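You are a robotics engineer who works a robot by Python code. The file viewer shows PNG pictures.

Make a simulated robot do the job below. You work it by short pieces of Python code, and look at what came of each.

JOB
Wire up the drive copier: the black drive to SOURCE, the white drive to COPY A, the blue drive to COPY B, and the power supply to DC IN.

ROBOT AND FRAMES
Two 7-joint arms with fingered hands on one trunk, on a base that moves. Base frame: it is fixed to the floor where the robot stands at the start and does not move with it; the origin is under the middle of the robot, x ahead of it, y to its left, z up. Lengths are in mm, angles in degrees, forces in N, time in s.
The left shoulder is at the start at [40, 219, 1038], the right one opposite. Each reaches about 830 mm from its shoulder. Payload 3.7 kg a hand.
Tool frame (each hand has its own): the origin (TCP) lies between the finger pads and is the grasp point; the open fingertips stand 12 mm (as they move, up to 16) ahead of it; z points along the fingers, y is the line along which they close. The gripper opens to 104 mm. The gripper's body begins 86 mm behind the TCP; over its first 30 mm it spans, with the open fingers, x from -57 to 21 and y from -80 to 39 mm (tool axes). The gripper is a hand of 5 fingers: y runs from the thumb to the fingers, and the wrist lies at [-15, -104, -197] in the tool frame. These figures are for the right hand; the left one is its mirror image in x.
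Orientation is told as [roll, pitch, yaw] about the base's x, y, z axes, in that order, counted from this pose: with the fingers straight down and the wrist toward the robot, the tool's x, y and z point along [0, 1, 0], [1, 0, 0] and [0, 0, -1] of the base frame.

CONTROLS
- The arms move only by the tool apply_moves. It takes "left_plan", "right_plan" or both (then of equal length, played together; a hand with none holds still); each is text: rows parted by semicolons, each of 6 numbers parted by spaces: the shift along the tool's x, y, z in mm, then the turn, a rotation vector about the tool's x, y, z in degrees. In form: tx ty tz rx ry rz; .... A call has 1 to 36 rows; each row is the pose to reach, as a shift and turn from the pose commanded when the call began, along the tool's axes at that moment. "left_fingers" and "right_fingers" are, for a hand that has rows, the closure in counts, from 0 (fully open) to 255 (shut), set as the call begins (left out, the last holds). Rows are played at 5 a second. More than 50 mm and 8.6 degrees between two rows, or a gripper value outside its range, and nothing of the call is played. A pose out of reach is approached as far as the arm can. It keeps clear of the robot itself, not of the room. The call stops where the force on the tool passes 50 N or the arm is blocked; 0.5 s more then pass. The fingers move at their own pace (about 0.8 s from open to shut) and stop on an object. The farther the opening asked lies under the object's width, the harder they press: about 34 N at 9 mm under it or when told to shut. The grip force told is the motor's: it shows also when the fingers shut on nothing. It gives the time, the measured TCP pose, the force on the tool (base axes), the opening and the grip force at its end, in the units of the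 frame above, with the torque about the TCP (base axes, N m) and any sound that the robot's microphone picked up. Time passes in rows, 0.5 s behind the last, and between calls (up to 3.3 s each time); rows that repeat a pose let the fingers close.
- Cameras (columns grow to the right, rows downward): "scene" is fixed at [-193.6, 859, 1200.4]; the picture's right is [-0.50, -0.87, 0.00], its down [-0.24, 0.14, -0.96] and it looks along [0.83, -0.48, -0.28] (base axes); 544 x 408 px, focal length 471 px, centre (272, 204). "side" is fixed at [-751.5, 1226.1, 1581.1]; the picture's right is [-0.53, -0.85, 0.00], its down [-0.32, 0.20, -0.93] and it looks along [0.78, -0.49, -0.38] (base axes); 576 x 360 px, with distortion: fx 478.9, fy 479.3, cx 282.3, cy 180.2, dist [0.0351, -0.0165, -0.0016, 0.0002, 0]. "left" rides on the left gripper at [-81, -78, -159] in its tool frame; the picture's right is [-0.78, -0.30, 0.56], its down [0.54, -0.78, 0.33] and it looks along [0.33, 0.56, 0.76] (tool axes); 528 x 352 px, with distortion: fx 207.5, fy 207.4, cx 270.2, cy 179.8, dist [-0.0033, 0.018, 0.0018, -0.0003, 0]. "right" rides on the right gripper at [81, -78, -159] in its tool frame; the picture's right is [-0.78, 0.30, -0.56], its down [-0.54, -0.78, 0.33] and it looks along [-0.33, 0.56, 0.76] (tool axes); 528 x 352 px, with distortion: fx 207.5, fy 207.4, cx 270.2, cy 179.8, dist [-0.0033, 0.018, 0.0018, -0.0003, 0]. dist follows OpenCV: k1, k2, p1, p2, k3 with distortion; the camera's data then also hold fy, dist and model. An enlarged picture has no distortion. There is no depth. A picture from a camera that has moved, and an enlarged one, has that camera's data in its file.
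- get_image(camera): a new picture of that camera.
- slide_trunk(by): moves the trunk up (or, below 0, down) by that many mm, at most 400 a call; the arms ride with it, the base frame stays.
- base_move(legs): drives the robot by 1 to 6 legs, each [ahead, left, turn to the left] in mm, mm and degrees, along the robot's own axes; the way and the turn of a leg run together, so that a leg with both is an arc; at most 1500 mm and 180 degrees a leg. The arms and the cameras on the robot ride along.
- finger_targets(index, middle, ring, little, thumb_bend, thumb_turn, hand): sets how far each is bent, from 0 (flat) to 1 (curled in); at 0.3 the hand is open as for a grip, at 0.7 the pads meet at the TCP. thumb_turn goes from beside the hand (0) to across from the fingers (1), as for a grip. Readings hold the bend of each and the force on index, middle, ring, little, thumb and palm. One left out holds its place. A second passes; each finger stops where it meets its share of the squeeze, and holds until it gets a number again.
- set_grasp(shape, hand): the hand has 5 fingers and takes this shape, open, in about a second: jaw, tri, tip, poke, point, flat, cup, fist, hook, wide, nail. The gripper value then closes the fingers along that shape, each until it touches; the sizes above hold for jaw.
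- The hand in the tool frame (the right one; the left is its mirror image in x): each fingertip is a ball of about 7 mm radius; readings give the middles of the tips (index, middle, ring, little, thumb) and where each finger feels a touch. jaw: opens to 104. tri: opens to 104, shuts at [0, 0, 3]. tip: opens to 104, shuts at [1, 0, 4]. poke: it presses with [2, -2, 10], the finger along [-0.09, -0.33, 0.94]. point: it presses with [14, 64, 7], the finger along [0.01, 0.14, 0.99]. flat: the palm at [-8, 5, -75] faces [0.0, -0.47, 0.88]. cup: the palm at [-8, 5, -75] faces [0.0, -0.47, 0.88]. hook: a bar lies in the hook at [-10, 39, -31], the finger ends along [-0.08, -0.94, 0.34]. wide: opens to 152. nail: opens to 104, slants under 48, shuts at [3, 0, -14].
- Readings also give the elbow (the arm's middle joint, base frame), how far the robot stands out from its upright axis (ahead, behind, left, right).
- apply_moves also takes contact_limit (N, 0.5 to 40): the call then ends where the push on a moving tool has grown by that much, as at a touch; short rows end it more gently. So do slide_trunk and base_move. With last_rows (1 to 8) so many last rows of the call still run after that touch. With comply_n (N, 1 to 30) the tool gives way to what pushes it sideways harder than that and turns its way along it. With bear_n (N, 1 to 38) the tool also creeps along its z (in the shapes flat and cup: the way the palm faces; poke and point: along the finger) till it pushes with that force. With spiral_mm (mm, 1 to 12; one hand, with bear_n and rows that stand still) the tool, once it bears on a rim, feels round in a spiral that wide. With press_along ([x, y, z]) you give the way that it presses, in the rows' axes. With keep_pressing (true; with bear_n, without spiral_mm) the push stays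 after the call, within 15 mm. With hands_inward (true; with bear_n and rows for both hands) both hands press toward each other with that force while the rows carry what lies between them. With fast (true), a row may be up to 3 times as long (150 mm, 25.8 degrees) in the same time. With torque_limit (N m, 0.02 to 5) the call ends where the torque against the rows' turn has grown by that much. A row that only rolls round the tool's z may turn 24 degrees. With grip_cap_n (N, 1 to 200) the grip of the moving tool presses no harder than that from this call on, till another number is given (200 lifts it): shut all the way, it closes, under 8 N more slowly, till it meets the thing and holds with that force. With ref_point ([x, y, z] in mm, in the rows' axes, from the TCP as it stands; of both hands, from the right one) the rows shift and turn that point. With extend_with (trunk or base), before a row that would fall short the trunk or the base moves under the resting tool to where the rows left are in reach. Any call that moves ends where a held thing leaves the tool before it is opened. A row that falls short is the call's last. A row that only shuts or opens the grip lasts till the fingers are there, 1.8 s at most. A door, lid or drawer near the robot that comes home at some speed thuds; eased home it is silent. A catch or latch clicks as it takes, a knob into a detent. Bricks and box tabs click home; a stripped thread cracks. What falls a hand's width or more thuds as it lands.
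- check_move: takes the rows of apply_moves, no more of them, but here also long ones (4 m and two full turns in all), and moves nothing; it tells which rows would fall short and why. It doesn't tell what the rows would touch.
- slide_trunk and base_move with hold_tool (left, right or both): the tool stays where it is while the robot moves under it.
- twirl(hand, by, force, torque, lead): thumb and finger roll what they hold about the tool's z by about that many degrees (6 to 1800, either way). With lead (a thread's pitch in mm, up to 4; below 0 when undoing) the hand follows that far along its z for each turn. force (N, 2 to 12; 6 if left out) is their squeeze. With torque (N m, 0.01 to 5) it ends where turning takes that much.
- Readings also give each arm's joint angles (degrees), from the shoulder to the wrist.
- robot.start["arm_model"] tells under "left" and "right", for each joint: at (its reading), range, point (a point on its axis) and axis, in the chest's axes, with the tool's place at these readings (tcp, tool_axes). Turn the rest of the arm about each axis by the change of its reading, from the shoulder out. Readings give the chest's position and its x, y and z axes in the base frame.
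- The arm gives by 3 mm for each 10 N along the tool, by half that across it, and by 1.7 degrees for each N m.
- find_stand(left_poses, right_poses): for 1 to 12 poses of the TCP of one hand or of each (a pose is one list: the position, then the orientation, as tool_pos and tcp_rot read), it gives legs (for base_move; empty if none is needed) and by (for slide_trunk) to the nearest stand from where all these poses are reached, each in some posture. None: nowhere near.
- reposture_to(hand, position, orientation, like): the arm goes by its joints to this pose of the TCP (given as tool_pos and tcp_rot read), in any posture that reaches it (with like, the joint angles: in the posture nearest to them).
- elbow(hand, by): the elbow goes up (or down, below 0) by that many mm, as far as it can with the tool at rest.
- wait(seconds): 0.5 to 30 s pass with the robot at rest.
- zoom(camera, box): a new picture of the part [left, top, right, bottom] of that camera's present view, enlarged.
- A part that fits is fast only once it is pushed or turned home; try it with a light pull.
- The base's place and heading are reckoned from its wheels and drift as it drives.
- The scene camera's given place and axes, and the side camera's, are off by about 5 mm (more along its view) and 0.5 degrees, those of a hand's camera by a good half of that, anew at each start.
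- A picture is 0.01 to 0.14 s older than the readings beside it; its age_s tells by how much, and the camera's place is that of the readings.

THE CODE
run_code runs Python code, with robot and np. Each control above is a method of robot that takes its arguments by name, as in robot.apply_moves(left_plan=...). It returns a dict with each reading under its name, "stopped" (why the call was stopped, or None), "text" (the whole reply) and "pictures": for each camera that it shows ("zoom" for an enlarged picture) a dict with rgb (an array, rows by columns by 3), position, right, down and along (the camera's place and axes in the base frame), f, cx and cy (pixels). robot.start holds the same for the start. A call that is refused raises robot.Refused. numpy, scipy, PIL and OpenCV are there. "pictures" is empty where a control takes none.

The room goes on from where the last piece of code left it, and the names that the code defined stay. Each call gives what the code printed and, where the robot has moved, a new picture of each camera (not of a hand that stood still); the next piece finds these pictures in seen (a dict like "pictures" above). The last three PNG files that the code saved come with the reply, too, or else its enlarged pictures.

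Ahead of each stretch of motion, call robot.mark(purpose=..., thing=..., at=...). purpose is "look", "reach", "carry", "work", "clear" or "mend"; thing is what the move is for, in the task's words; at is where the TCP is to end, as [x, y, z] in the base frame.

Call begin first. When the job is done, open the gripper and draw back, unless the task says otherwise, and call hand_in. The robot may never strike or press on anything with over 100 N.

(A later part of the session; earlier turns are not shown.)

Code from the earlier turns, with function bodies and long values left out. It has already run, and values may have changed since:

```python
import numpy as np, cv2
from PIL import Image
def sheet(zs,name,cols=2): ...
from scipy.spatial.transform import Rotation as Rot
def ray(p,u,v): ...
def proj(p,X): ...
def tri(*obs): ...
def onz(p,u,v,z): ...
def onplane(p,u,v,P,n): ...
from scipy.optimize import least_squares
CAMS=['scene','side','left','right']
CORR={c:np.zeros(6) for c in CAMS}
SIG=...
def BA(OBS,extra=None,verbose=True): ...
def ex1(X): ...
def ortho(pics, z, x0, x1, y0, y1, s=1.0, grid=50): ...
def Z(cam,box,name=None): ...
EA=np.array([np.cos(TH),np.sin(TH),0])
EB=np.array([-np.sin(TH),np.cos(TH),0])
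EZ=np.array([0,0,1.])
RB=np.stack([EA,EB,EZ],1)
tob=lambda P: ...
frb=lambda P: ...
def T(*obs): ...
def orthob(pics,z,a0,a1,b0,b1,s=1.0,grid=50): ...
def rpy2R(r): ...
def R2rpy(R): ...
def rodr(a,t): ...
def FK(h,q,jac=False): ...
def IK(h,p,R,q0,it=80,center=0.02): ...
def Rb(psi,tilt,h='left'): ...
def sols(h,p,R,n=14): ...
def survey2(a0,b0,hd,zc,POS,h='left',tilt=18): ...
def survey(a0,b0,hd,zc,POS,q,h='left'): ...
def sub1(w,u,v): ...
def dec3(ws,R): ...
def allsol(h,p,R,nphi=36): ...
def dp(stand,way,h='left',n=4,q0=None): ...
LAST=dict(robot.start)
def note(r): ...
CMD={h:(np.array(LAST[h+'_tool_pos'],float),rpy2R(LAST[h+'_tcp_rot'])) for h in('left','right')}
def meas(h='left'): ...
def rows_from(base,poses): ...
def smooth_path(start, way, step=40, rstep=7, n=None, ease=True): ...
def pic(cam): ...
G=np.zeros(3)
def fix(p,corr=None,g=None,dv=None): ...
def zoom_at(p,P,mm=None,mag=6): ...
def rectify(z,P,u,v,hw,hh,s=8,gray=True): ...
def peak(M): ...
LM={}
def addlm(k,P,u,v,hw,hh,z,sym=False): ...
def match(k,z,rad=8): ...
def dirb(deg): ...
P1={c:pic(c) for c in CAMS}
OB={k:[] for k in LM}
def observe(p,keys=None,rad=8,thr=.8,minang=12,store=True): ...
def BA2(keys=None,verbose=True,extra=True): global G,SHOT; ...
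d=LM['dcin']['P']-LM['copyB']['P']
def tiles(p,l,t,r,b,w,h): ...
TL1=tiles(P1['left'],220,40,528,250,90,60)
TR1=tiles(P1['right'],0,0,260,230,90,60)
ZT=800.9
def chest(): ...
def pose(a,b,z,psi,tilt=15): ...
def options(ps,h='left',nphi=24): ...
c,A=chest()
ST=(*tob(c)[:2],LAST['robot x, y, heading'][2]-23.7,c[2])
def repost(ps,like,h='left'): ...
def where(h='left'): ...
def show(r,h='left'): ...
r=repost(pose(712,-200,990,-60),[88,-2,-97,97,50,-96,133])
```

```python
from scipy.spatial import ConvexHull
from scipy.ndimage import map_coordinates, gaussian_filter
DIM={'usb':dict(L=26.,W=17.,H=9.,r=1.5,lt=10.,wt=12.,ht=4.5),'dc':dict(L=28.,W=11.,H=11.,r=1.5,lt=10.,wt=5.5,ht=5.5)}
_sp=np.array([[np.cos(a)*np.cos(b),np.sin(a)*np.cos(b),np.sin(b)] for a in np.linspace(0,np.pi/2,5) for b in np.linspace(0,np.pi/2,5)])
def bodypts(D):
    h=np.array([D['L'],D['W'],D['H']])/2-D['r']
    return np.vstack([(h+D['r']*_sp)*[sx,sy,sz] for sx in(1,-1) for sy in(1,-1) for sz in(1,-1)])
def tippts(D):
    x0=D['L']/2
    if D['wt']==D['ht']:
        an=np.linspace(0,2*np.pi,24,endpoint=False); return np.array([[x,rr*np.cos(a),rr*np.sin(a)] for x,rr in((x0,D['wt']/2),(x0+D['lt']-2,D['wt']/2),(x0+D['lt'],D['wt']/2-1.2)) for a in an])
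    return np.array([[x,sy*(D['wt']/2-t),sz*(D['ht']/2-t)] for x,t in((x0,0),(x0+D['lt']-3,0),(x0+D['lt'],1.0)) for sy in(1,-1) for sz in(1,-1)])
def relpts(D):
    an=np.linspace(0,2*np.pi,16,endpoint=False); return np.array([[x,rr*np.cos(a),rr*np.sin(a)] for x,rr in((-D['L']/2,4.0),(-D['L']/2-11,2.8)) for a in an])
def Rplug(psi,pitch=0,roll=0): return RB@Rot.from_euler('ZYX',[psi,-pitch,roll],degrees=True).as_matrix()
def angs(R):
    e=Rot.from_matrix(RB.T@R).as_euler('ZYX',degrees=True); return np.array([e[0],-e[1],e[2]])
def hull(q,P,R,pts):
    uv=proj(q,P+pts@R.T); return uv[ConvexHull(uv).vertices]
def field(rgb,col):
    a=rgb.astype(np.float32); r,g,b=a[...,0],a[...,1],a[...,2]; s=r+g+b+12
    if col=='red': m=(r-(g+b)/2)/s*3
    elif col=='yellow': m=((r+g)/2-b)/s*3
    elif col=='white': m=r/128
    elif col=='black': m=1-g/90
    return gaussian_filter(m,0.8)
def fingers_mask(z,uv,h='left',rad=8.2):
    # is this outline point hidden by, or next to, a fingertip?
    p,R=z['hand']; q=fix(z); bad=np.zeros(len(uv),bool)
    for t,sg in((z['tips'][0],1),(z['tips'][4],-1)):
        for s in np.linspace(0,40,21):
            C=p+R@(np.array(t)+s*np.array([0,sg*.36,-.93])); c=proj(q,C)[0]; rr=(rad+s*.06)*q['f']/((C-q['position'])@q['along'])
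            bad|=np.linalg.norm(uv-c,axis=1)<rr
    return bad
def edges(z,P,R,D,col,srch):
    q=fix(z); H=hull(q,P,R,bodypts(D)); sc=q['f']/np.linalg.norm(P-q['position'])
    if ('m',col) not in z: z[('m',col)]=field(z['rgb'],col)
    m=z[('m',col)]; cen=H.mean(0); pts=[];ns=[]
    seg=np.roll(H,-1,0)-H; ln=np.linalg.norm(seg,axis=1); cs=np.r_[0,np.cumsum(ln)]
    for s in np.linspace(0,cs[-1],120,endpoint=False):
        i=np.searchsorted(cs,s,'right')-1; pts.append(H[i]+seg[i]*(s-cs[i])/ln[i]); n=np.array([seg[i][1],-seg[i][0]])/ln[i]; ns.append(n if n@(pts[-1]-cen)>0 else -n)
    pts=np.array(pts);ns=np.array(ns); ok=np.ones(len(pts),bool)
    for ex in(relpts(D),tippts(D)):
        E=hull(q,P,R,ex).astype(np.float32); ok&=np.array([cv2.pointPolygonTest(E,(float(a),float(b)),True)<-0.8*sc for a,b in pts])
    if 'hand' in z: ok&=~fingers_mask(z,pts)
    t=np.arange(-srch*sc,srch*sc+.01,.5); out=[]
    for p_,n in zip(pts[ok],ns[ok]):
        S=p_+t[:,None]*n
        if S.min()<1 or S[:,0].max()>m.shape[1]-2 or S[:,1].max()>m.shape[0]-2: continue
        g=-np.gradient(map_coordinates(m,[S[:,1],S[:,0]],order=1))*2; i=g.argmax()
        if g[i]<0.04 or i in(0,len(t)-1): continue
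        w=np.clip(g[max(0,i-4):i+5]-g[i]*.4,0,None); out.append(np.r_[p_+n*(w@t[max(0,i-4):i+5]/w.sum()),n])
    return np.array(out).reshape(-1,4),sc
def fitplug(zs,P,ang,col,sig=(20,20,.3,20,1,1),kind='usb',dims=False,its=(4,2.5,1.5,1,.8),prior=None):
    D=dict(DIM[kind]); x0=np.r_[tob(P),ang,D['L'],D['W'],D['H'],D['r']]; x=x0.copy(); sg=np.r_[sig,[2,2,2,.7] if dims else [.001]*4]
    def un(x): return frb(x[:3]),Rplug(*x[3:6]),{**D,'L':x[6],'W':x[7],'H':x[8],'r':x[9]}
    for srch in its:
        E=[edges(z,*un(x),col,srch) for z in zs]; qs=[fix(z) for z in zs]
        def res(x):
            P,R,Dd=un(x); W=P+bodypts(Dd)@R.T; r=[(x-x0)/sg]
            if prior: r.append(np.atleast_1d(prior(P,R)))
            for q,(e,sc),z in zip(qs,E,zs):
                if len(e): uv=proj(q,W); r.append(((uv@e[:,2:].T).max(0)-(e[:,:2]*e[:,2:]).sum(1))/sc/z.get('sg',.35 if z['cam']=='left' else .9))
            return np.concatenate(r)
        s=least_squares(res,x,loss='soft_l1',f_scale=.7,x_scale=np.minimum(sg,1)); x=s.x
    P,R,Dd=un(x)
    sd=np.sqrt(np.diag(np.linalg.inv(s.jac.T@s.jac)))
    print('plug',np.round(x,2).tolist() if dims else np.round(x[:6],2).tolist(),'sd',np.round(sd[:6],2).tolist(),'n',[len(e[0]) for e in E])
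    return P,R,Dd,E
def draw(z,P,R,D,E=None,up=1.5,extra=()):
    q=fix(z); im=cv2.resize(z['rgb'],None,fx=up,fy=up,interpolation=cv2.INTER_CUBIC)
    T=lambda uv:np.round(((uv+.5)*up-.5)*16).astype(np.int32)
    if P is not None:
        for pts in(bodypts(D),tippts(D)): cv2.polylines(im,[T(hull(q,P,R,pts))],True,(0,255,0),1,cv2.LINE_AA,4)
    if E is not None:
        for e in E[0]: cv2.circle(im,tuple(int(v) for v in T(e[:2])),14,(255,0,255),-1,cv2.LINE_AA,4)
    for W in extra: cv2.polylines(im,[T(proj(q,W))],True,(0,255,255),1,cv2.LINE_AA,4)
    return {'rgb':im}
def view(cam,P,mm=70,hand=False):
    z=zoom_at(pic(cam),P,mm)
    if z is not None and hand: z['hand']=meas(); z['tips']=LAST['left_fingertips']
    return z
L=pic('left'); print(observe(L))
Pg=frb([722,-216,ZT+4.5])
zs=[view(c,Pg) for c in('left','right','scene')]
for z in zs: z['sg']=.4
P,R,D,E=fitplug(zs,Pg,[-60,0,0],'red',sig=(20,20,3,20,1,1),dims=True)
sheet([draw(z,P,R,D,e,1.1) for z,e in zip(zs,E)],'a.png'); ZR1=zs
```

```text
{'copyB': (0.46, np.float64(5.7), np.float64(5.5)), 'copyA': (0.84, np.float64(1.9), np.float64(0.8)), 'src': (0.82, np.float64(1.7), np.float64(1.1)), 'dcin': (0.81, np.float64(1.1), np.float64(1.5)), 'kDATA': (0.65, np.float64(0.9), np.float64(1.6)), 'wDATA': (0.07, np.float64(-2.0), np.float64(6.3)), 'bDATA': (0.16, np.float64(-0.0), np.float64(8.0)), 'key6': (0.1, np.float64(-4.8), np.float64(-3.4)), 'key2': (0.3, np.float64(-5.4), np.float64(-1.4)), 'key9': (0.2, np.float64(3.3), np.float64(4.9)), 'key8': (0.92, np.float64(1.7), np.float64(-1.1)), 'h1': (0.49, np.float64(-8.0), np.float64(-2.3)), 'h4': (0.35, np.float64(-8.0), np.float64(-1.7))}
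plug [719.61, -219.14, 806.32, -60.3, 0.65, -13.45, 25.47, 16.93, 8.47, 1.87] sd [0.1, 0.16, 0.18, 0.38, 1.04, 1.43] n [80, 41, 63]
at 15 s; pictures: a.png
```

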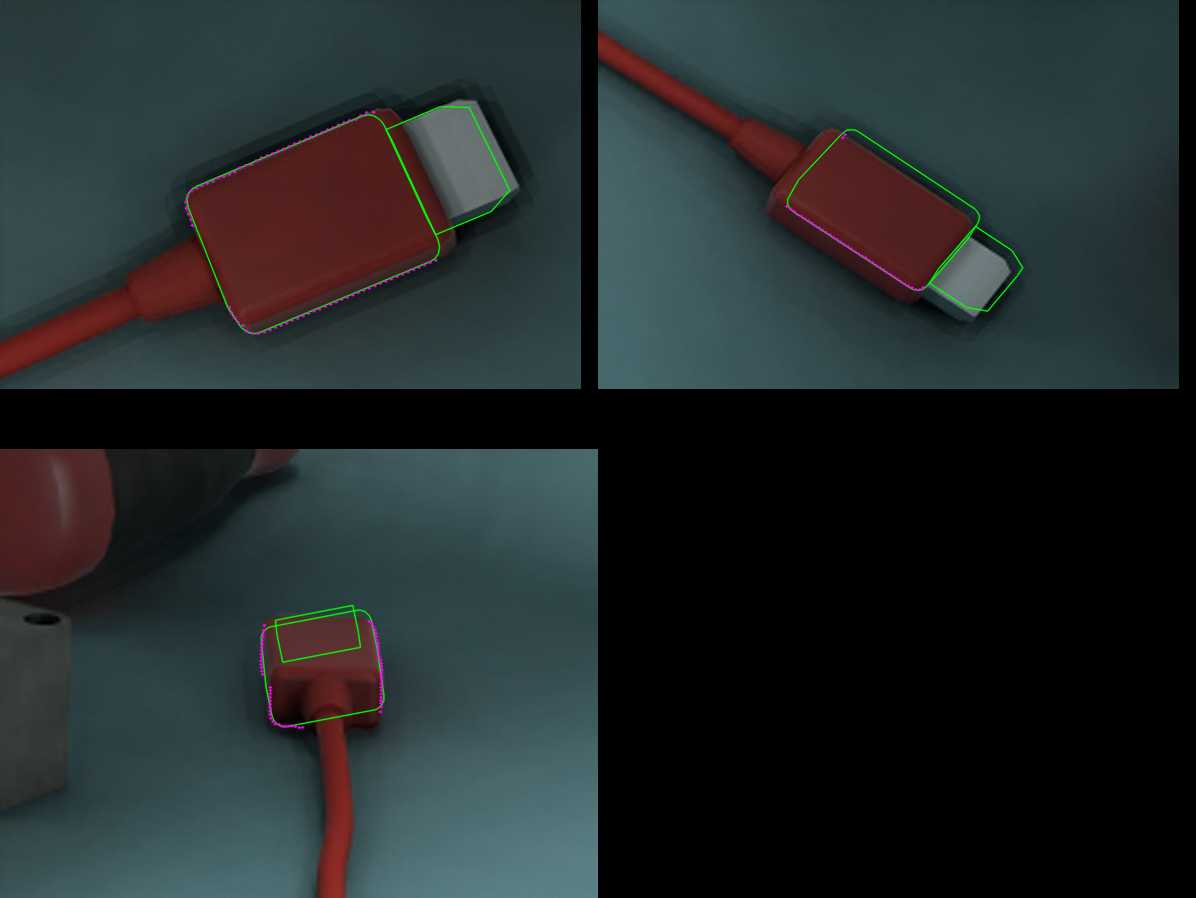

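```python
Rr=pic('right'); print(observe(Rr,rad=5))
# more landmarks: fan hub labels and key caps 3, 5
def hub(P,z0):
    return P
a=T((P1['right'],179,129),(L,275,209)); b=T((P1['right'],212,113),(L,268,149)); c=T((P1['right'],273,193),(L,482,111)); print(a,b,c)
for k,P in(('fanY',a[0]),('fanG',b[0]),('fanU',c[0])):
    z=zoom_at(Rr,P); addlm(k,P,-EB,-EA,12,12,z); OB[k]=[]
    for p in(Rr,L,pic('scene'),pic('side')): print(k,p['cam'],observe(p,[k],thr=.7))
for k,P in (('key3',(834,377,811.5)),('key5',(781,328,811.5))):
    P=frb(P); z=min(TL1,key=lambda z:np.linalg.norm(proj(fix(z),P)[0]-[264,176])); P=onz(fix(z),*proj(fix(z),frb([*tob(P)[:2],802])+[0,0,7])[0],811.5)
    addlm(k,P,-EB,-EA,4.5,4.5,z); z['t']=9.6; OB[k]=[(z,*proj(fix(z),P)[0])]
    for p in(Rr,L): print(k,p['cam'],observe(p,[k],thr=.75))
BA2()
print({k:np.round(v,2).tolist() for k,v in SHOT.items()})
```

```text
{'copyB': (0.86, np.float64(-4.1), np.float64(4.7)), 'copyA': (0.88, np.float64(-4.5), np.float64(4.8)), 'wDATA': (0.35, np.float64(5.0), np.float64(3.6)), 'bDATA': (0.13, np.float64(-2.2), np.float64(-4.8)), 'key6': (0.04, np.float64(-5.0), np.float64(1.3)), 'key2': (0.2, np.float64(-0.2), np.float64(-3.7)), 'key9': (0.98, np.float64(1.1), np.float64(2.2)), 'key8': (0.95, np.float64(0.9), np.float64(1.9)), 'h1': (0.37, np.float64(3.7), np.float64(0.4)), 'h4': (0.13, np.float64(-5.0), np.float64(-5.0))}
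(array([762.7, 191.2, 824.6]), [2.9, 2.9]) (array([906.5, 337.7, 750. ]), [2.6, 2.6]) (array([1049. ,  -24.9,  846.4]), [1.5, 1.5])
fanY right {'fanY': (1.0, np.float64(-0.0), np.float64(-0.0))}
fanY left {'fanY': (0.58, np.float64(-8.0), np.float64(8.0))}
fanY scene {'fanY': (0.61, np.float64(-8.0), np.float64(8.0))}
fanY side {'fanY': (0.57, np.float64(-8.0), np.float64(8.0))}
fanG right {'fanG': (1.0, np.float64(0.0), np.float64(0.0))}
fanG left {'fanG': (0.35, np.float64(3.7), np.float64(-4.8))}
fanG scene {'fanG': (0.25, np.float64(-8.0), np.float64(-8.0))}
fanG side {'fanG': (0.31, np.float64(-8.0), np.float64(4.8))}
fanU right {'fanU': (1.0, np.float64(0.0), np.float64(-0.0))}
fanU left {'fanU': (0.98, np.float64(-2.1), np.float64(-3.6))}
fanU scene {'fanU': (0.31, np.float64(-8.0), np.float64(3.7))}
fanU side {'fanU': (0.43, np.float64(-8.0), np.float64(0.7))}
key3 right {}
key3 left {'key3': (0.98, np.float64(3.5), np.float64(0.7))}
key5 right {'key5': (0.06, np.float64(-0.9), np.float64(-6.0))}
key5 left {'key5': (0.34, np.float64(-3.9), np.float64(-1.4))}
G [-1.86, -1.7, -0.6] {'scene': [0.28, -1.63, 5.53, 0.02, 0.58, 0.06], 'side': [-0.11, 0.52, -0.8, 0.15, -0.06, 0.1], 'left': [0.15, 0.04, -3.57, 0.08, 0.11, 0.12], 'right': [-1.56, 0.62, -3.38, -0.35, 0.05, -0.3]}
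copyB [886.6 222.1 846.1] [0.1 0.1 0.2 0.1 0.1 0.2]
copyA [887.6 279.1 846.1] [0.1 0.1 0.1 0.2 0.1 0.2]
src [888.6 336.  846.1] [0.  0.1 0.  0. ]
dcin [889.5 390.9 846.1] [0.  0.1 0.1 0.1]
kDATA [888.4 485.9 846.1] [0. 0.]
wDATA [835.6  95.2 846.1] [0.1 0.1 0.  0.1 0.1 0. ]
dcout [637.  493.7 846.1] [0.  0.1]
bDATA [883.4  16.4 846.1] [0.  0.1 0.1 0. ]
key6 [718.8 218.7 811.5] [0.  0.1 0.1 0.  0. ]
key2 [745.3 120.3 811.6] [0.  0.1 0.1 0.1 0.1 0.1]
key9 [682.4 -56.3 811.5] [0.  0.  0.1 0.1 0.1 0.1]
key8 [ 666.8 -327.7  811.5] [0.1 0.1 0.  0.  0.2 0.  0.1]
h1 [823.5  28.8 823.2] [0.  0.1 0.1 0.  0.1 0.1]
h4 [817.5 -48.8 823.2] [0.1 0.  0.1 0.2 0.1 0.1]
fanU [ 960.1 -445.9  839.8] [0.2 0.1]
key3 [833.3 377.  811.6] [0.1 0.1]
{('left', 0, 0): [0.14, -0.07, -0.02, 0.02, 0.05, -0.0], ('scene',): [-0.0, 0.0, -0.0, 0.0, 0.0, 0.0], ('side',): [0.0, -0.0, 0.0, -0.0, 0.0, 0.0], ('left', 1, 9.6): [-0.07, 0.02, 0.04, -0.03, -0.02, -0.05], ('right', 1, 9.6): [-0.03, 0.31, -0.05, -0.07, -0.02, -0.06], ('right', 1, 14.7): [0.13, -0.21, 0.08, 0.03, 0.08, 0.04], ('left', 1, 14.7): [-0.06, 0.05, -0.04, 0.01, -0.03, 0.06], ('right', 0, 0): [-0.12, -0.07, -0.06, 0.02, -0.05, 0.01]}
at 15 s; pictures: 264_zoom.png, 265_zoom.png, 266_zoom.png
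```

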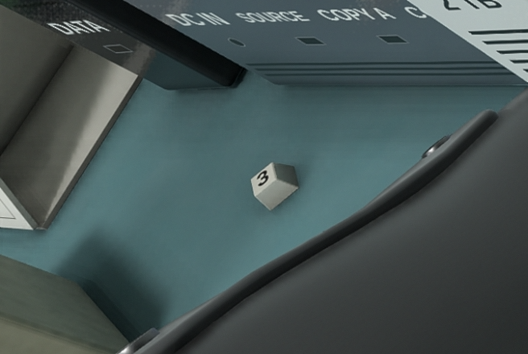

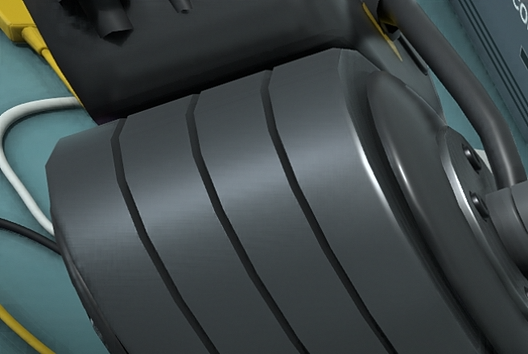

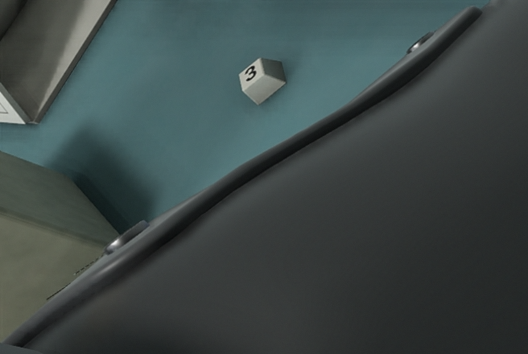

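```python
for k in('fanY','fanG'): LM.pop(k);OB.pop(k)
import inspect
def fitplug(zs,P,ang,col,sig=(20,20,.3,20,1,1),kind='usb',dims=False,its=(4,2.5,1.5,1,.8),prior=None,quiet=False):
    D=dict(DIM[kind]); n=len(zs); x0=np.r_[tob(P),ang,D['L'],D['W'],D['H'],D['r'],np.zeros(2*n)]; x=x0.copy()
    sg=np.r_[sig,[2,2,2,.7] if dims else [.001]*4,np.repeat([z.get('off',.01 if i==0 else 1.5) for i,z in enumerate(zs)],2)]
    def un(x): return frb(x[:3]),Rplug(*x[3:6]),{**D,'L':x[6],'W':x[7],'H':x[8],'r':x[9]}
    qs=[fix(z) for z in zs]
    def sh(x,i): return x[10+2*i]*qs[i]['right']+x[11+2*i]*qs[i]['down']
    for srch in its:
        P,R,Dd=un(x); E=[edges(z,P+sh(x,i),R,Dd,col,srch) for i,z in enumerate(zs)]
        def res(x):
            P,R,Dd=un(x); W=P+bodypts(Dd)@R.T; r=[(x-x0)/sg]
            if prior: r.append(np.atleast_1d(prior(P,R)))
            for i,(q,(e,sc),z) in enumerate(zip(qs,E,zs)):
                if len(e): uv=proj(q,W+sh(x,i)); r.append(((uv@e[:,2:].T).max(0)-(e[:,:2]*e[:,2:]).sum(1))/sc/z.get('sg',.3 if z['cam']=='left' else .6))
            return np.concatenate(r)
        def loss(zz):
            o=np.empty((3,len(zz))); t=1+zz; o[0]=2*(t**.5-1); o[1]=t**-.5; o[2]=-.5*t**-1.5
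            k=len(x0); o[0,:k]=zz[:k]; o[1,:k]=1; o[2,:k]=0; return o
        s=least_squares(res,x,loss=loss,f_scale=.7,x_scale=np.minimum(sg,1)); x=s.x
    P,R,Dd=un(x); sd=np.sqrt(np.diag(np.linalg.inv(s.jac.T@s.jac)))
    if not quiet: print('plug',np.round(x[:10] if dims else x[:6],2).tolist(),'sd',np.round(sd[:6],2).tolist(),'n',[len(e[0]) for e in E],'off',np.round(x[12:],1).tolist())
    global FITIMG; FITIMG=[draw(z,P+sh(x,i),R,Dd,E[i],1.1) for i,z in enumerate(zs)]
    return P,R,Dd
P,R,D=fitplug(ZR1,frb([720,-219,805.5]),[-60,0,0],'red',sig=(20,20,.5,20,.3,.3),dims=True)
sheet(FITIMG,'a.png')
```

```text
plug [720.19, -219.54, 805.57, -60.4, -0.05, -0.02, 27.71, 17.02, 9.5, 2.01] sd [0.1, 0.12, 0.47, 0.22, 0.26, 0.29] n [87, 89, 77] off [-1.4, 0.4, -0.0, -0.3]
at 15 s; pictures: a.png
```

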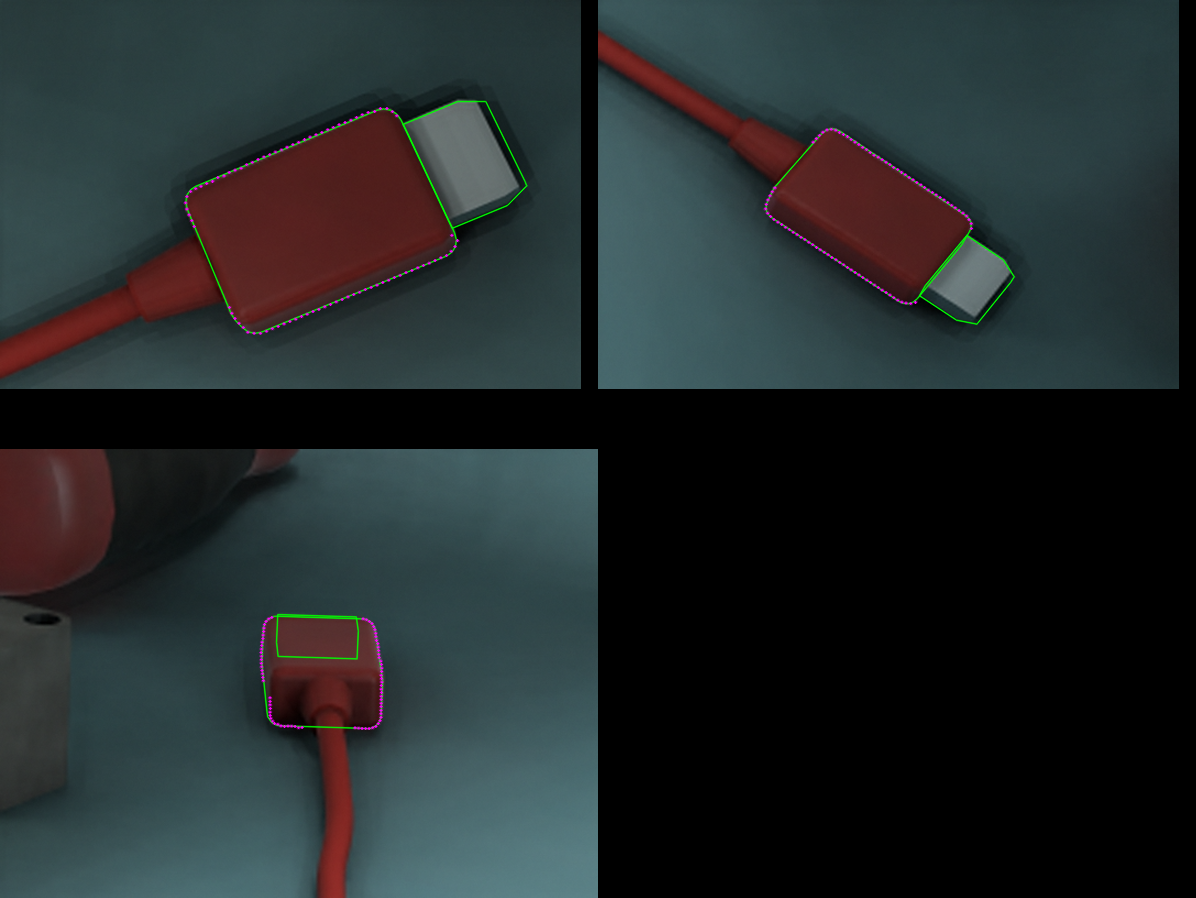

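```python
DIM['usb'].update(L=27.6,W=16.9,H=9.3,r=1.9,lt=9.2)
PT=np.array([-0.7,-0.5,3.3])
def dvec(psi): return np.array([np.cos(np.radians(psi)),np.sin(np.radians(psi)),0])
def gpose(a,b,z,psi,tilt=15,roll=2,back=0):
    R=RB@rodr(dvec(psi),np.radians(roll))@Rb(psi,tilt)
    return frb(np.array([a,b,z])-back*dvec(psi))-R@PT,R
def go(way,fingers=None,step=40,rstep=7,n=None,ease=True,hold=0,check=True,**kw):
    # rows are relative to the measured pose
    base=meas(); pp=smooth_path(base,way,step,rstep,n,ease); pp=pp+[pp[-1]]*hold
    assert len(pp)<=36,len(pp)
    plan=rows_from(base,pp)
    if check:
        t=robot.check_move(left_plan=plan)['text']
        if 'every row is in reach' not in t: print(t); raise RuntimeError('short')
    if fingers is not None: kw['left_fingers']=int(fingers)
    r=note(robot.apply_moves(left_plan=plan,**kw)); show(r); return r
def pinchpt():
    p,R=meas(); t=np.array(LAST['left_fingertips']); return tob(p+R@t[0]),tob(p+R@t[4])
r=go([gpose(720.2,-219.5,ZT+8+22,-60.4,back=2.5)],fingers=180,step=30); print(pinchpt())
L=pic('left'); print(observe(L,['key8','key9','fanU','h4']))
zs=[view('left',P,60,True),view('right',P,90,True),view('scene',P,90,True)]
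P,R,D=fitplug(zs[:1],P,[-60.4,0,0],'red',sig=(20,20,.3,20,.3,.3)); sheet(FITIMG+zs[1:],'a.png')
```

```text
t 16.6 stopped None | a b z psi tilt roll [ 716.2 -212.9  833.5  -60.1   14.7    1.9] F [1.4 0.  0.1] T [0.01, 0.02, 0.01]
  gap 31.8 grip 0.1 [0.0, 0.1, 0.0, 0.0, 0.0, 0.0] tips [0.4, 22.3, 3.8] [-0.2, -22.4, 2.5] q [58.2, -4.0, -93.6, 86.3, 17.8, -95.2, 123.4] elbow [ 567.4   82.4 1047.1]
  >> ["left joints allow a turn about the tool's z of: [220.0, -50.0]"]
(array([ 735.9, -202.3,  830.5]), array([ 697.3, -224.8,  830.4]))
{'key8': (0.91, np.float64(0.0), np.float64(0.2)), 'key9': (0.06, np.float64(-3.4), np.float64(-1.5)), 'h4': (0.3, np.float64(8.0), np.float64(-7.7))}
plug [720.05, -219.02, 805.62, -61.55, 0.03, -0.01] sd [0.12, 0.15, 0.29, 0.29, 0.3, 0.3] n [68] off []
at 17 s; pictures: scene, left, side, a.png
```

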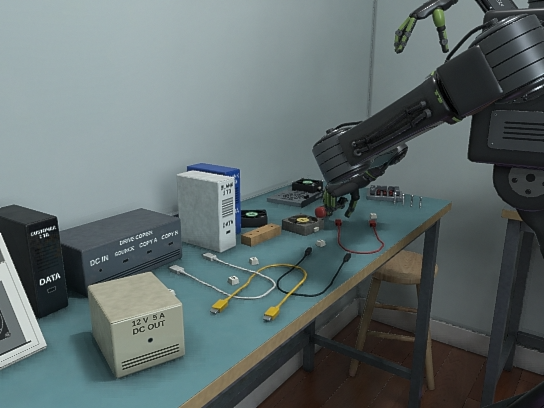

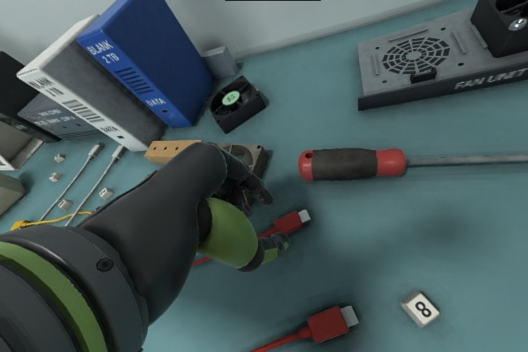

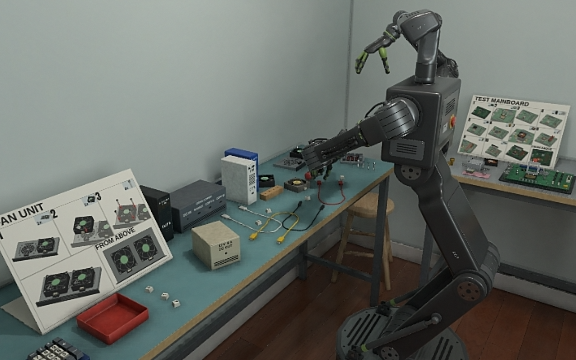

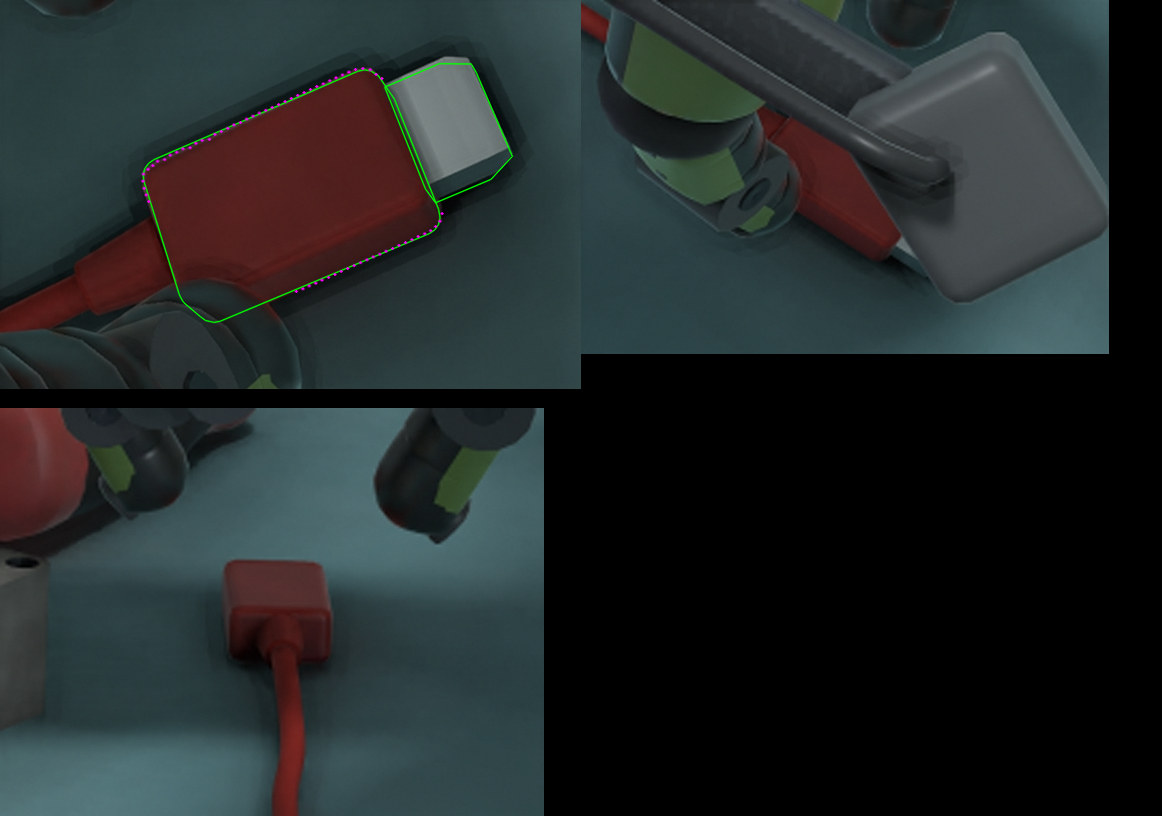

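```python
r=go([gpose(720.1,-219.2,ZT+8+6,-60.8,back=2.5),gpose(720.1,-219.2,ZT+4.5,-60.8,back=2.5)],step=3,ease=False,contact_limit=3); print(pinchpt())
zs=[view('left',P,60,True),view('scene',P,70,True),view('side',P,90,True)]
sheet(zs,'a.png')
```

```text
t 19.0 stopped stopped in row 9 (left hand): the force on the tool changed by as much as was asked; the commanded pose now lies on the row's line, as far along as the tool got | a b z psi tilt roll [ 719.6 -216.4  812.5  -60.8   15.3    2. ] F [ 0.3  0.5 -0.4] T [-0.04, -0.01, 0.02]
  gap 32.9 grip 0.1 [0.1, 0.0, 0.1, 0.0, 0.5, 0.0] tips [0.4, 22.3, 3.8] [-0.2, -22.4, 2.5] q [54.0, -4.4, -92.0, 82.9, 13.1, -92.4, 121.1] elbow [ 551.4   78.9 1024.9]
  >> ["left joints allow a turn about the tool's z of: [210.0, -40.0]", "stopped in row 9 (left hand): the force on the tool changed by as much as was asked; the commanded pose now lies on the row's line, as far along as the tool got"]
(array([ 739.5, -206. ,  809.5]), array([ 700.6, -228. ,  809.4]))
at 19 s; pictures: scene, left, side, a.png
```

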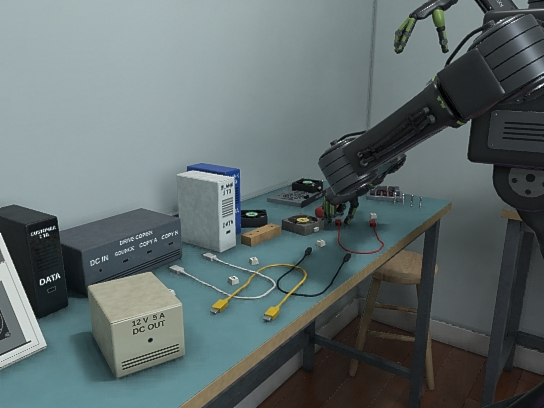

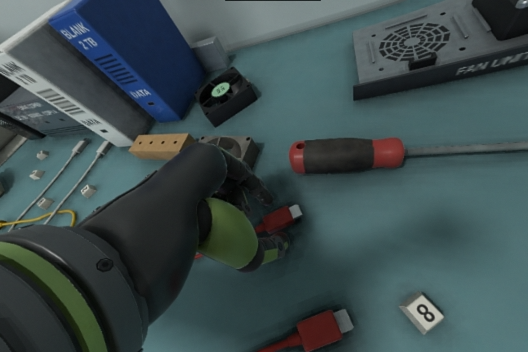

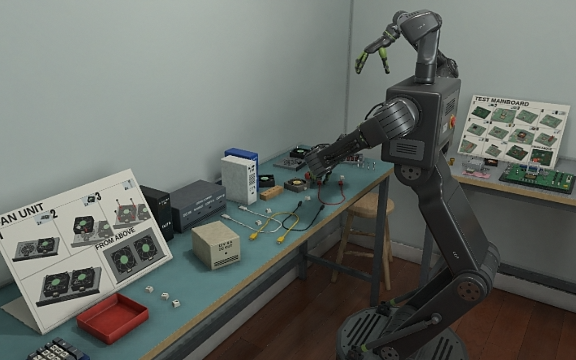

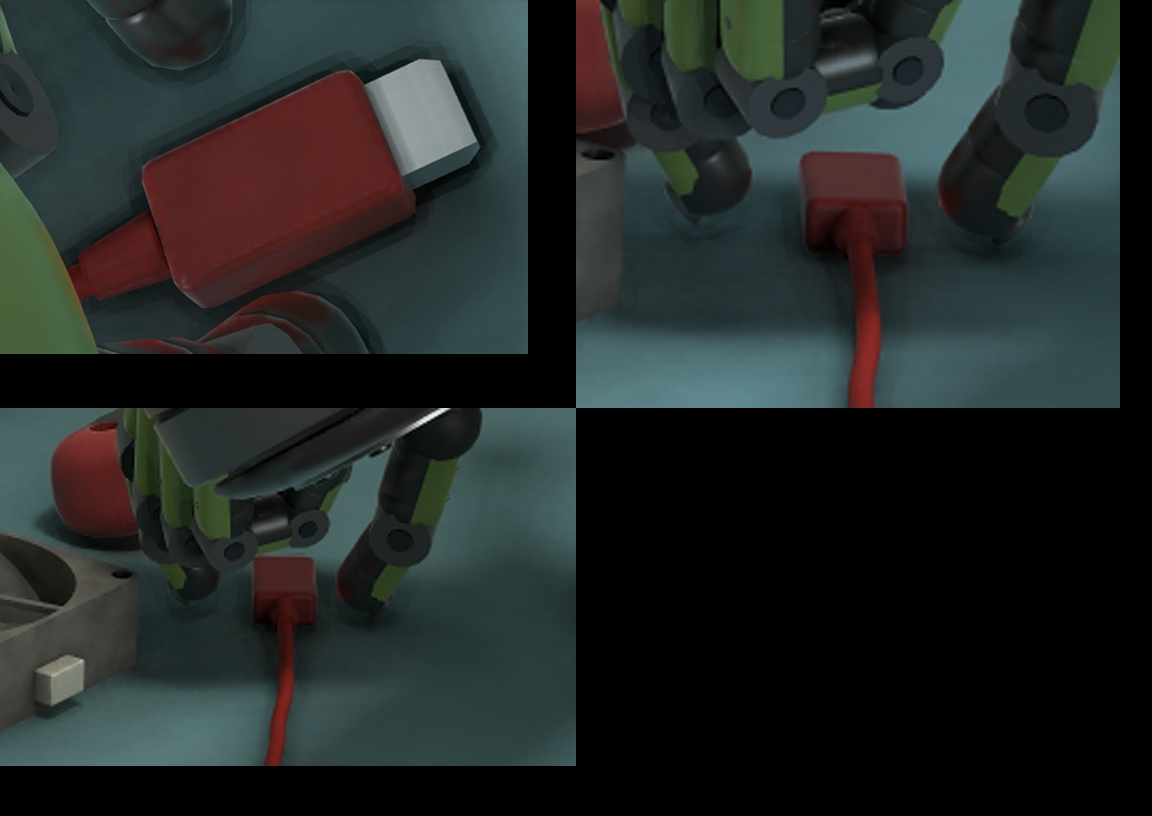

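```python
def tipsov(z,up=1.1):
    q=fix(z); p,R=z['hand']; im=cv2.resize(z['rgb'],None,fx=up,fy=up,interpolation=cv2.INTER_CUBIC)
    im=np.clip(255*(im/255.)**.7,0,255).astype(np.uint8)
    for t in(z['tips'][0],z['tips'][4]):
        C=p+R@np.array(t); c=proj(q,C)[0]*up; rr=7*q['f']/np.linalg.norm(C-q['position'])*up
        cv2.circle(im,(int(c[0]),int(c[1])),int(rr),(0,255,255),1,cv2.LINE_AA)
    return {'rgb':im}
zs=[view('left',meas()[0],80,True),view('scene',P,70,True)]
P,R,D=fitplug(zs,P,[-60.4,0,0],'red',sig=(20,20,.3,20,.3,.3))
sheet([tipsov(z) for z in zs]+FITIMG,'a.png')
```

```text
plug [719.14, -220.37, 805.52, -60.4, 0.04, -0.02] sd [0.11, 0.15, 0.27, 0.35, 0.27, 0.29] n [74, 76] off [-1.3, -0.3]
at 19 s; pictures: a.png
```

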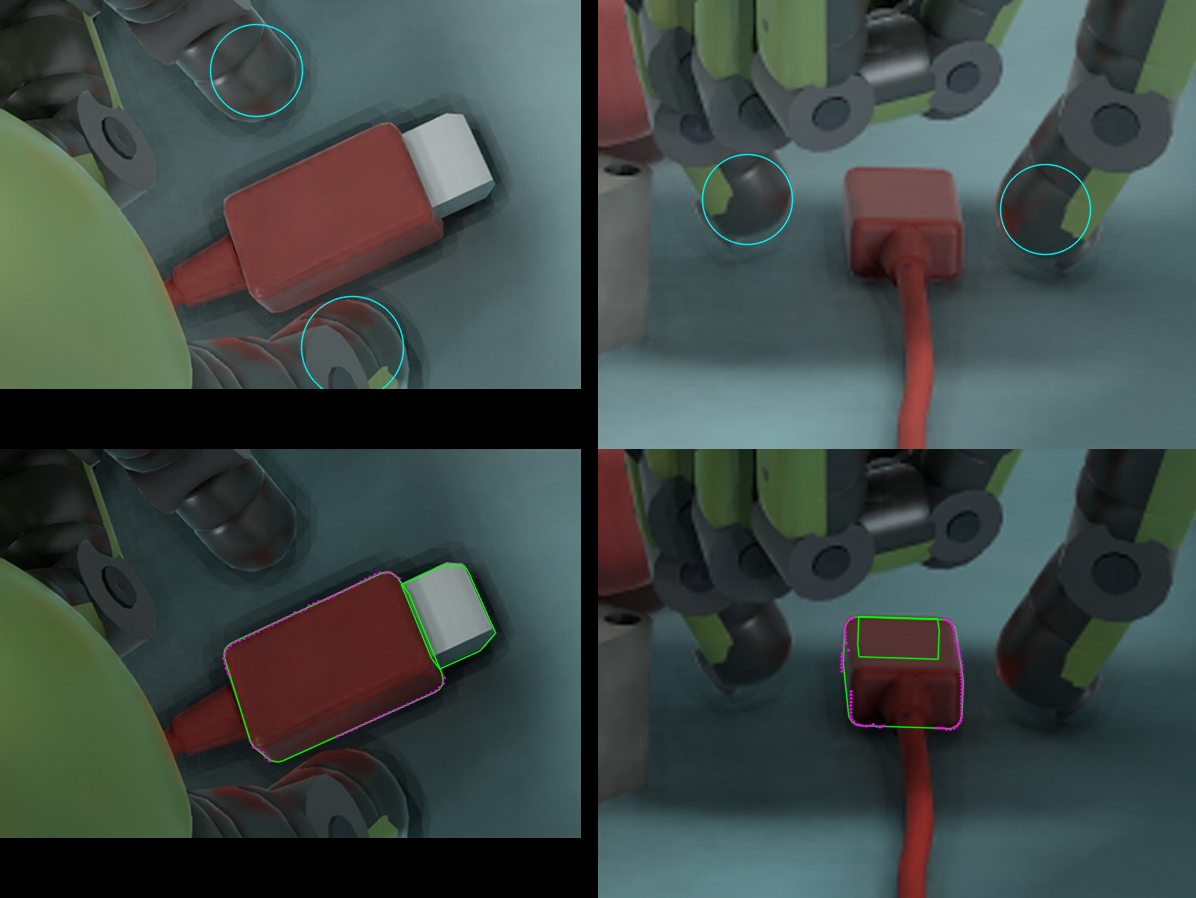

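```python
def rel(dp=(0,0,0),drot=(0,0,0),about=None):
    # pose shifted in bench axes and turned (bench rotation vector) about a point
    p,R=meas(); Q=Rot.from_rotvec(np.radians(frb(drot))).as_matrix(); c=p+R@PT if about is None else about
    return c+Q@(p-c)+frb(dp),Q@R
def down_tool(): return [float(v) for v in meas()[1].T@[0,0,-1.]]
d=dvec(-60.4); lat=np.cross(EZ,d)
r=go([rel(-1.0*lat+[0,0,-.7],-1.8*d)],hold=2,bear_n=3,press_along=down_tool()); print(pinchpt())
r=note(robot.apply_moves(left_plan='0 0 0 0 0 0; 0 0 0 0 0 0; 0 0 0 0 0 0',left_fingers=255,grip_cap_n=6,bear_n=3,press_along=down_tool())); show(r); print(pinchpt())
print([l for l in r['text'].split('\n') if 'touch' in l])
zs=[view('left',meas()[0],70,True),view('scene',P,70,True)]
P2,R2_,D=fitplug(zs,P,[-60.4,0,0],'red',sig=(20,20,1,20,5,5))
sheet([tipsov(z) for z in zs]+FITIMG,'a.png')
```

```text
t 20.1 stopped None | a b z psi tilt roll [ 718.  -215.9  811.1  -61.1   15.2    0.1] F [1.8 0.8 2.3] T [-0.03, 0.01, 0.01]
  gap 32.2 grip 0.0 [0.0, 0.0, 0.0, 0.0, 2.2, 0.0] tips [0.4, 22.3, 3.8] [-1.4, -21.8, 3.6] q [53.9, -3.7, -91.0, 83.4, 14.5, -91.4, 120.2] elbow [ 555.3   82.9 1024.9]
  >> ["left joints allow a turn about the tool's z of: [200.0, -40.0]"]
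(array([ 737.8, -205.6,  807.4]), array([ 700. , -228.4,  808. ]))
t 22.4 stopped None | a b z psi tilt roll [ 717.4 -216.9  812.3  -61.1   15.2   -0. ] F [-1.6 -0.6  2.2] T [0.01, -0.01, -0.01]
  gap 14.0 grip 6.2 [5.5, 0.0, 0.0, 0.0, 7.6, 0.0] tips [-0.1, 11.5, 4.2] [-1.0, -16.0, 2.5] q [53.8, -3.7, -91.0, 83.4, 14.5, -91.4, 120.2] elbow [ 555.3   82.9 1024.9]
  >> ["left joints allow a turn about the tool's z of: [200.0, -40.0]"]
(array([ 728.1, -212.4,  808.3]), array([ 704.2, -226. ,  810.1]))
['left_touch: [[-1.4, 5.6, 3.8], -, -, -, [1.3, -12.4, 5.2]]']
plug [718.7, -220.56, 806.27, -61.69, 0.53, 1.32] sd [0.19, 0.26, 0.62, 0.62, 1.3, 1.65] n [38, 34] off [1.3, 0.3]
at 22 s; pictures: scene, left, side, a.png
```

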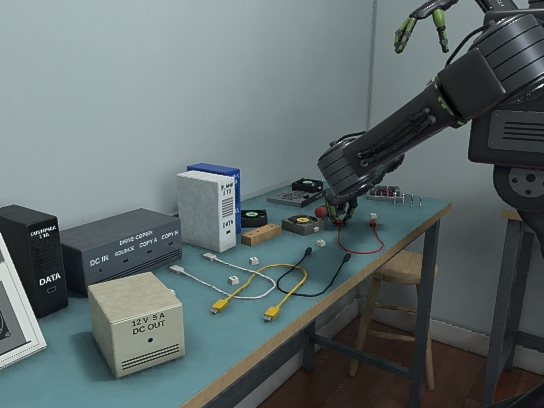

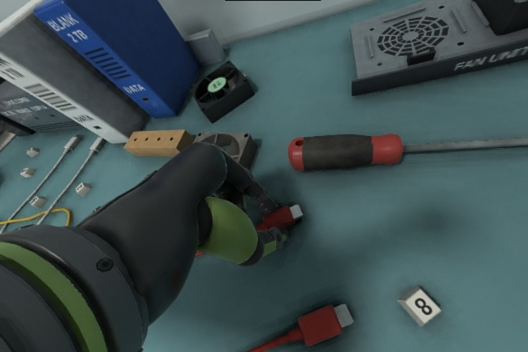

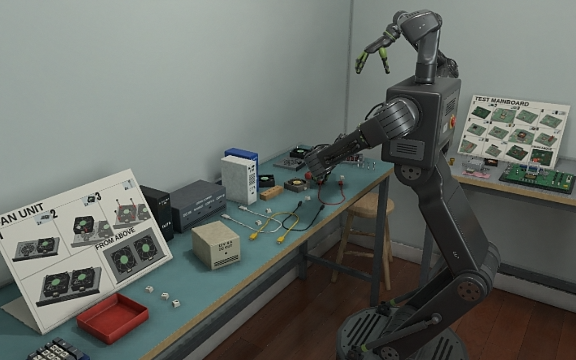

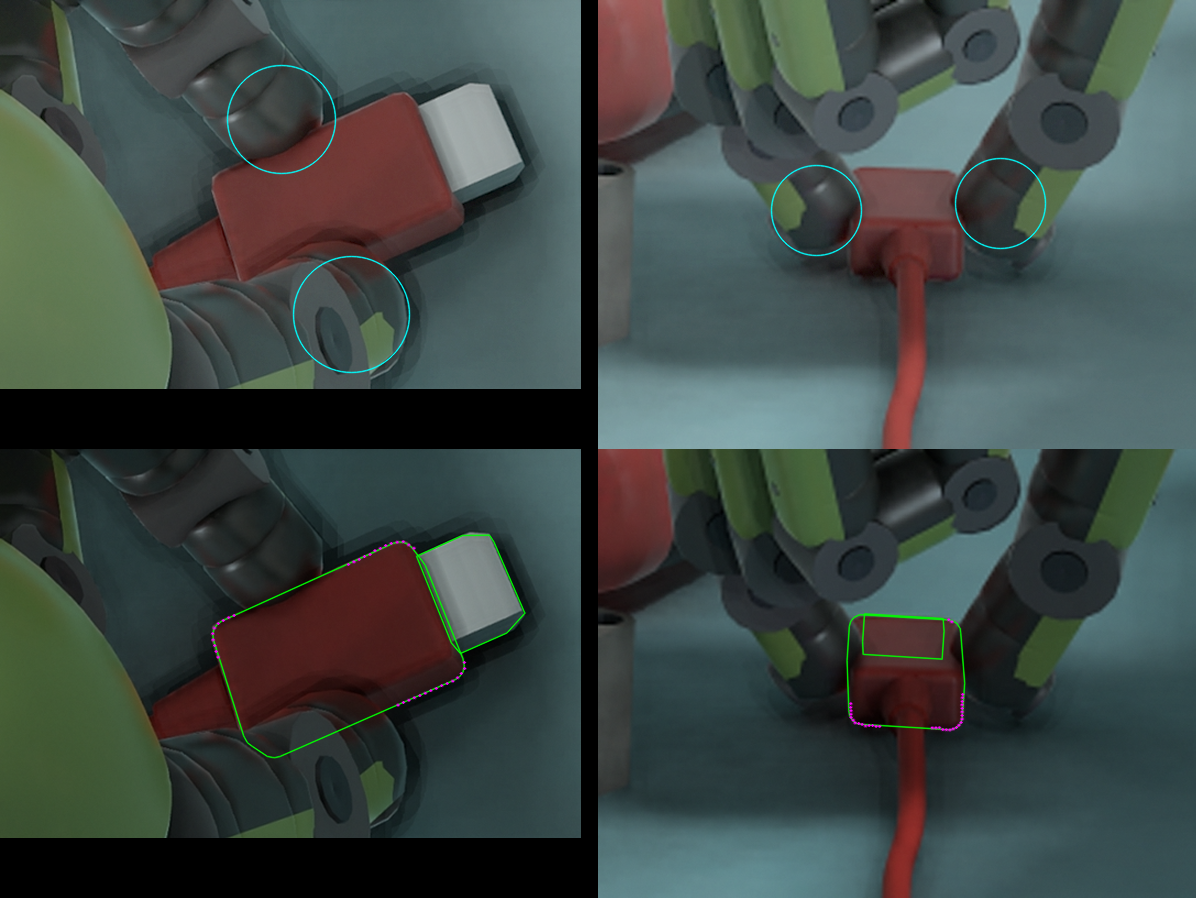

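```python
robot.mark(purpose='carry',thing='red lead, first plug to the black drive DATA port',at=[float(v) for v in frb([860,486,851])])
p0=meas()
r=note(robot.apply_moves(left_plan=rows_from(p0,[p0,p0,p0,rel([0,0,3]),rel([0,0,9]),rel([0,0,17]),rel([0,0,25])]),left_fingers=255,grip_cap_n=20)); show(r); print(pinchpt())
print([l for l in r['text'].split('\n') if 'touch' in l])
Pg=P2+[0,0,25]
zs=[view('left',meas()[0],70,True),view('scene',Pg,70,True)]
P3,R3_,D=fitplug(zs,Pg,[-61,0,0],'red',sig=(20,20,3,20,15,10))
sheet([tipsov(z) for z in zs]+FITIMG,'a.png')
def inhand(P,R):
    p,Rt=meas(); return Rt.T@(P-p),Rt.T@R
print(inhand(P3,R3_)[0], p0[1].T@(P2-p0[0]))
```

```text
t 24.4 stopped None | a b z psi tilt roll [ 718.  -216.4  835.7  -61.1   15.2    0.1] F [-0.3 -0.2  0.4] T [0.01, -0.01, 0.01]
  gap 11.0 grip 9.3 [8.3, 0.0, 0.0, 0.1, 8.3, 0.0] tips [-1.6, 12.0, 4.5] [-0.4, -15.6, 2.8] q [55.3, -3.4, -89.0, 86.4, 15.6, -94.6, 118.9] elbow [ 558.3   83.9 1030.6]
  >> ["left joints allow a turn about the tool's z of: [200.0, -40.0]"]
(array([ 729.8, -213. ,  831.8]), array([ 704.8, -225. ,  833.1]))
['left_touch: [[-0.6, 6.8, 3.8], -, -, -, [-1.9, -9.7, 3.8]]']
plug [718.99, -218.82, 828.98, -61.16, 0.41, 0.07] sd [0.29, 0.33, 0.88, 0.53, 0.84, 1.82] n [37, 35] off [0.6, -1.0]
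[-0.7 -0.3  7.2] [-2.1 -0.7  6.8]
at 24 s; pictures: scene, left, side, a.png
```

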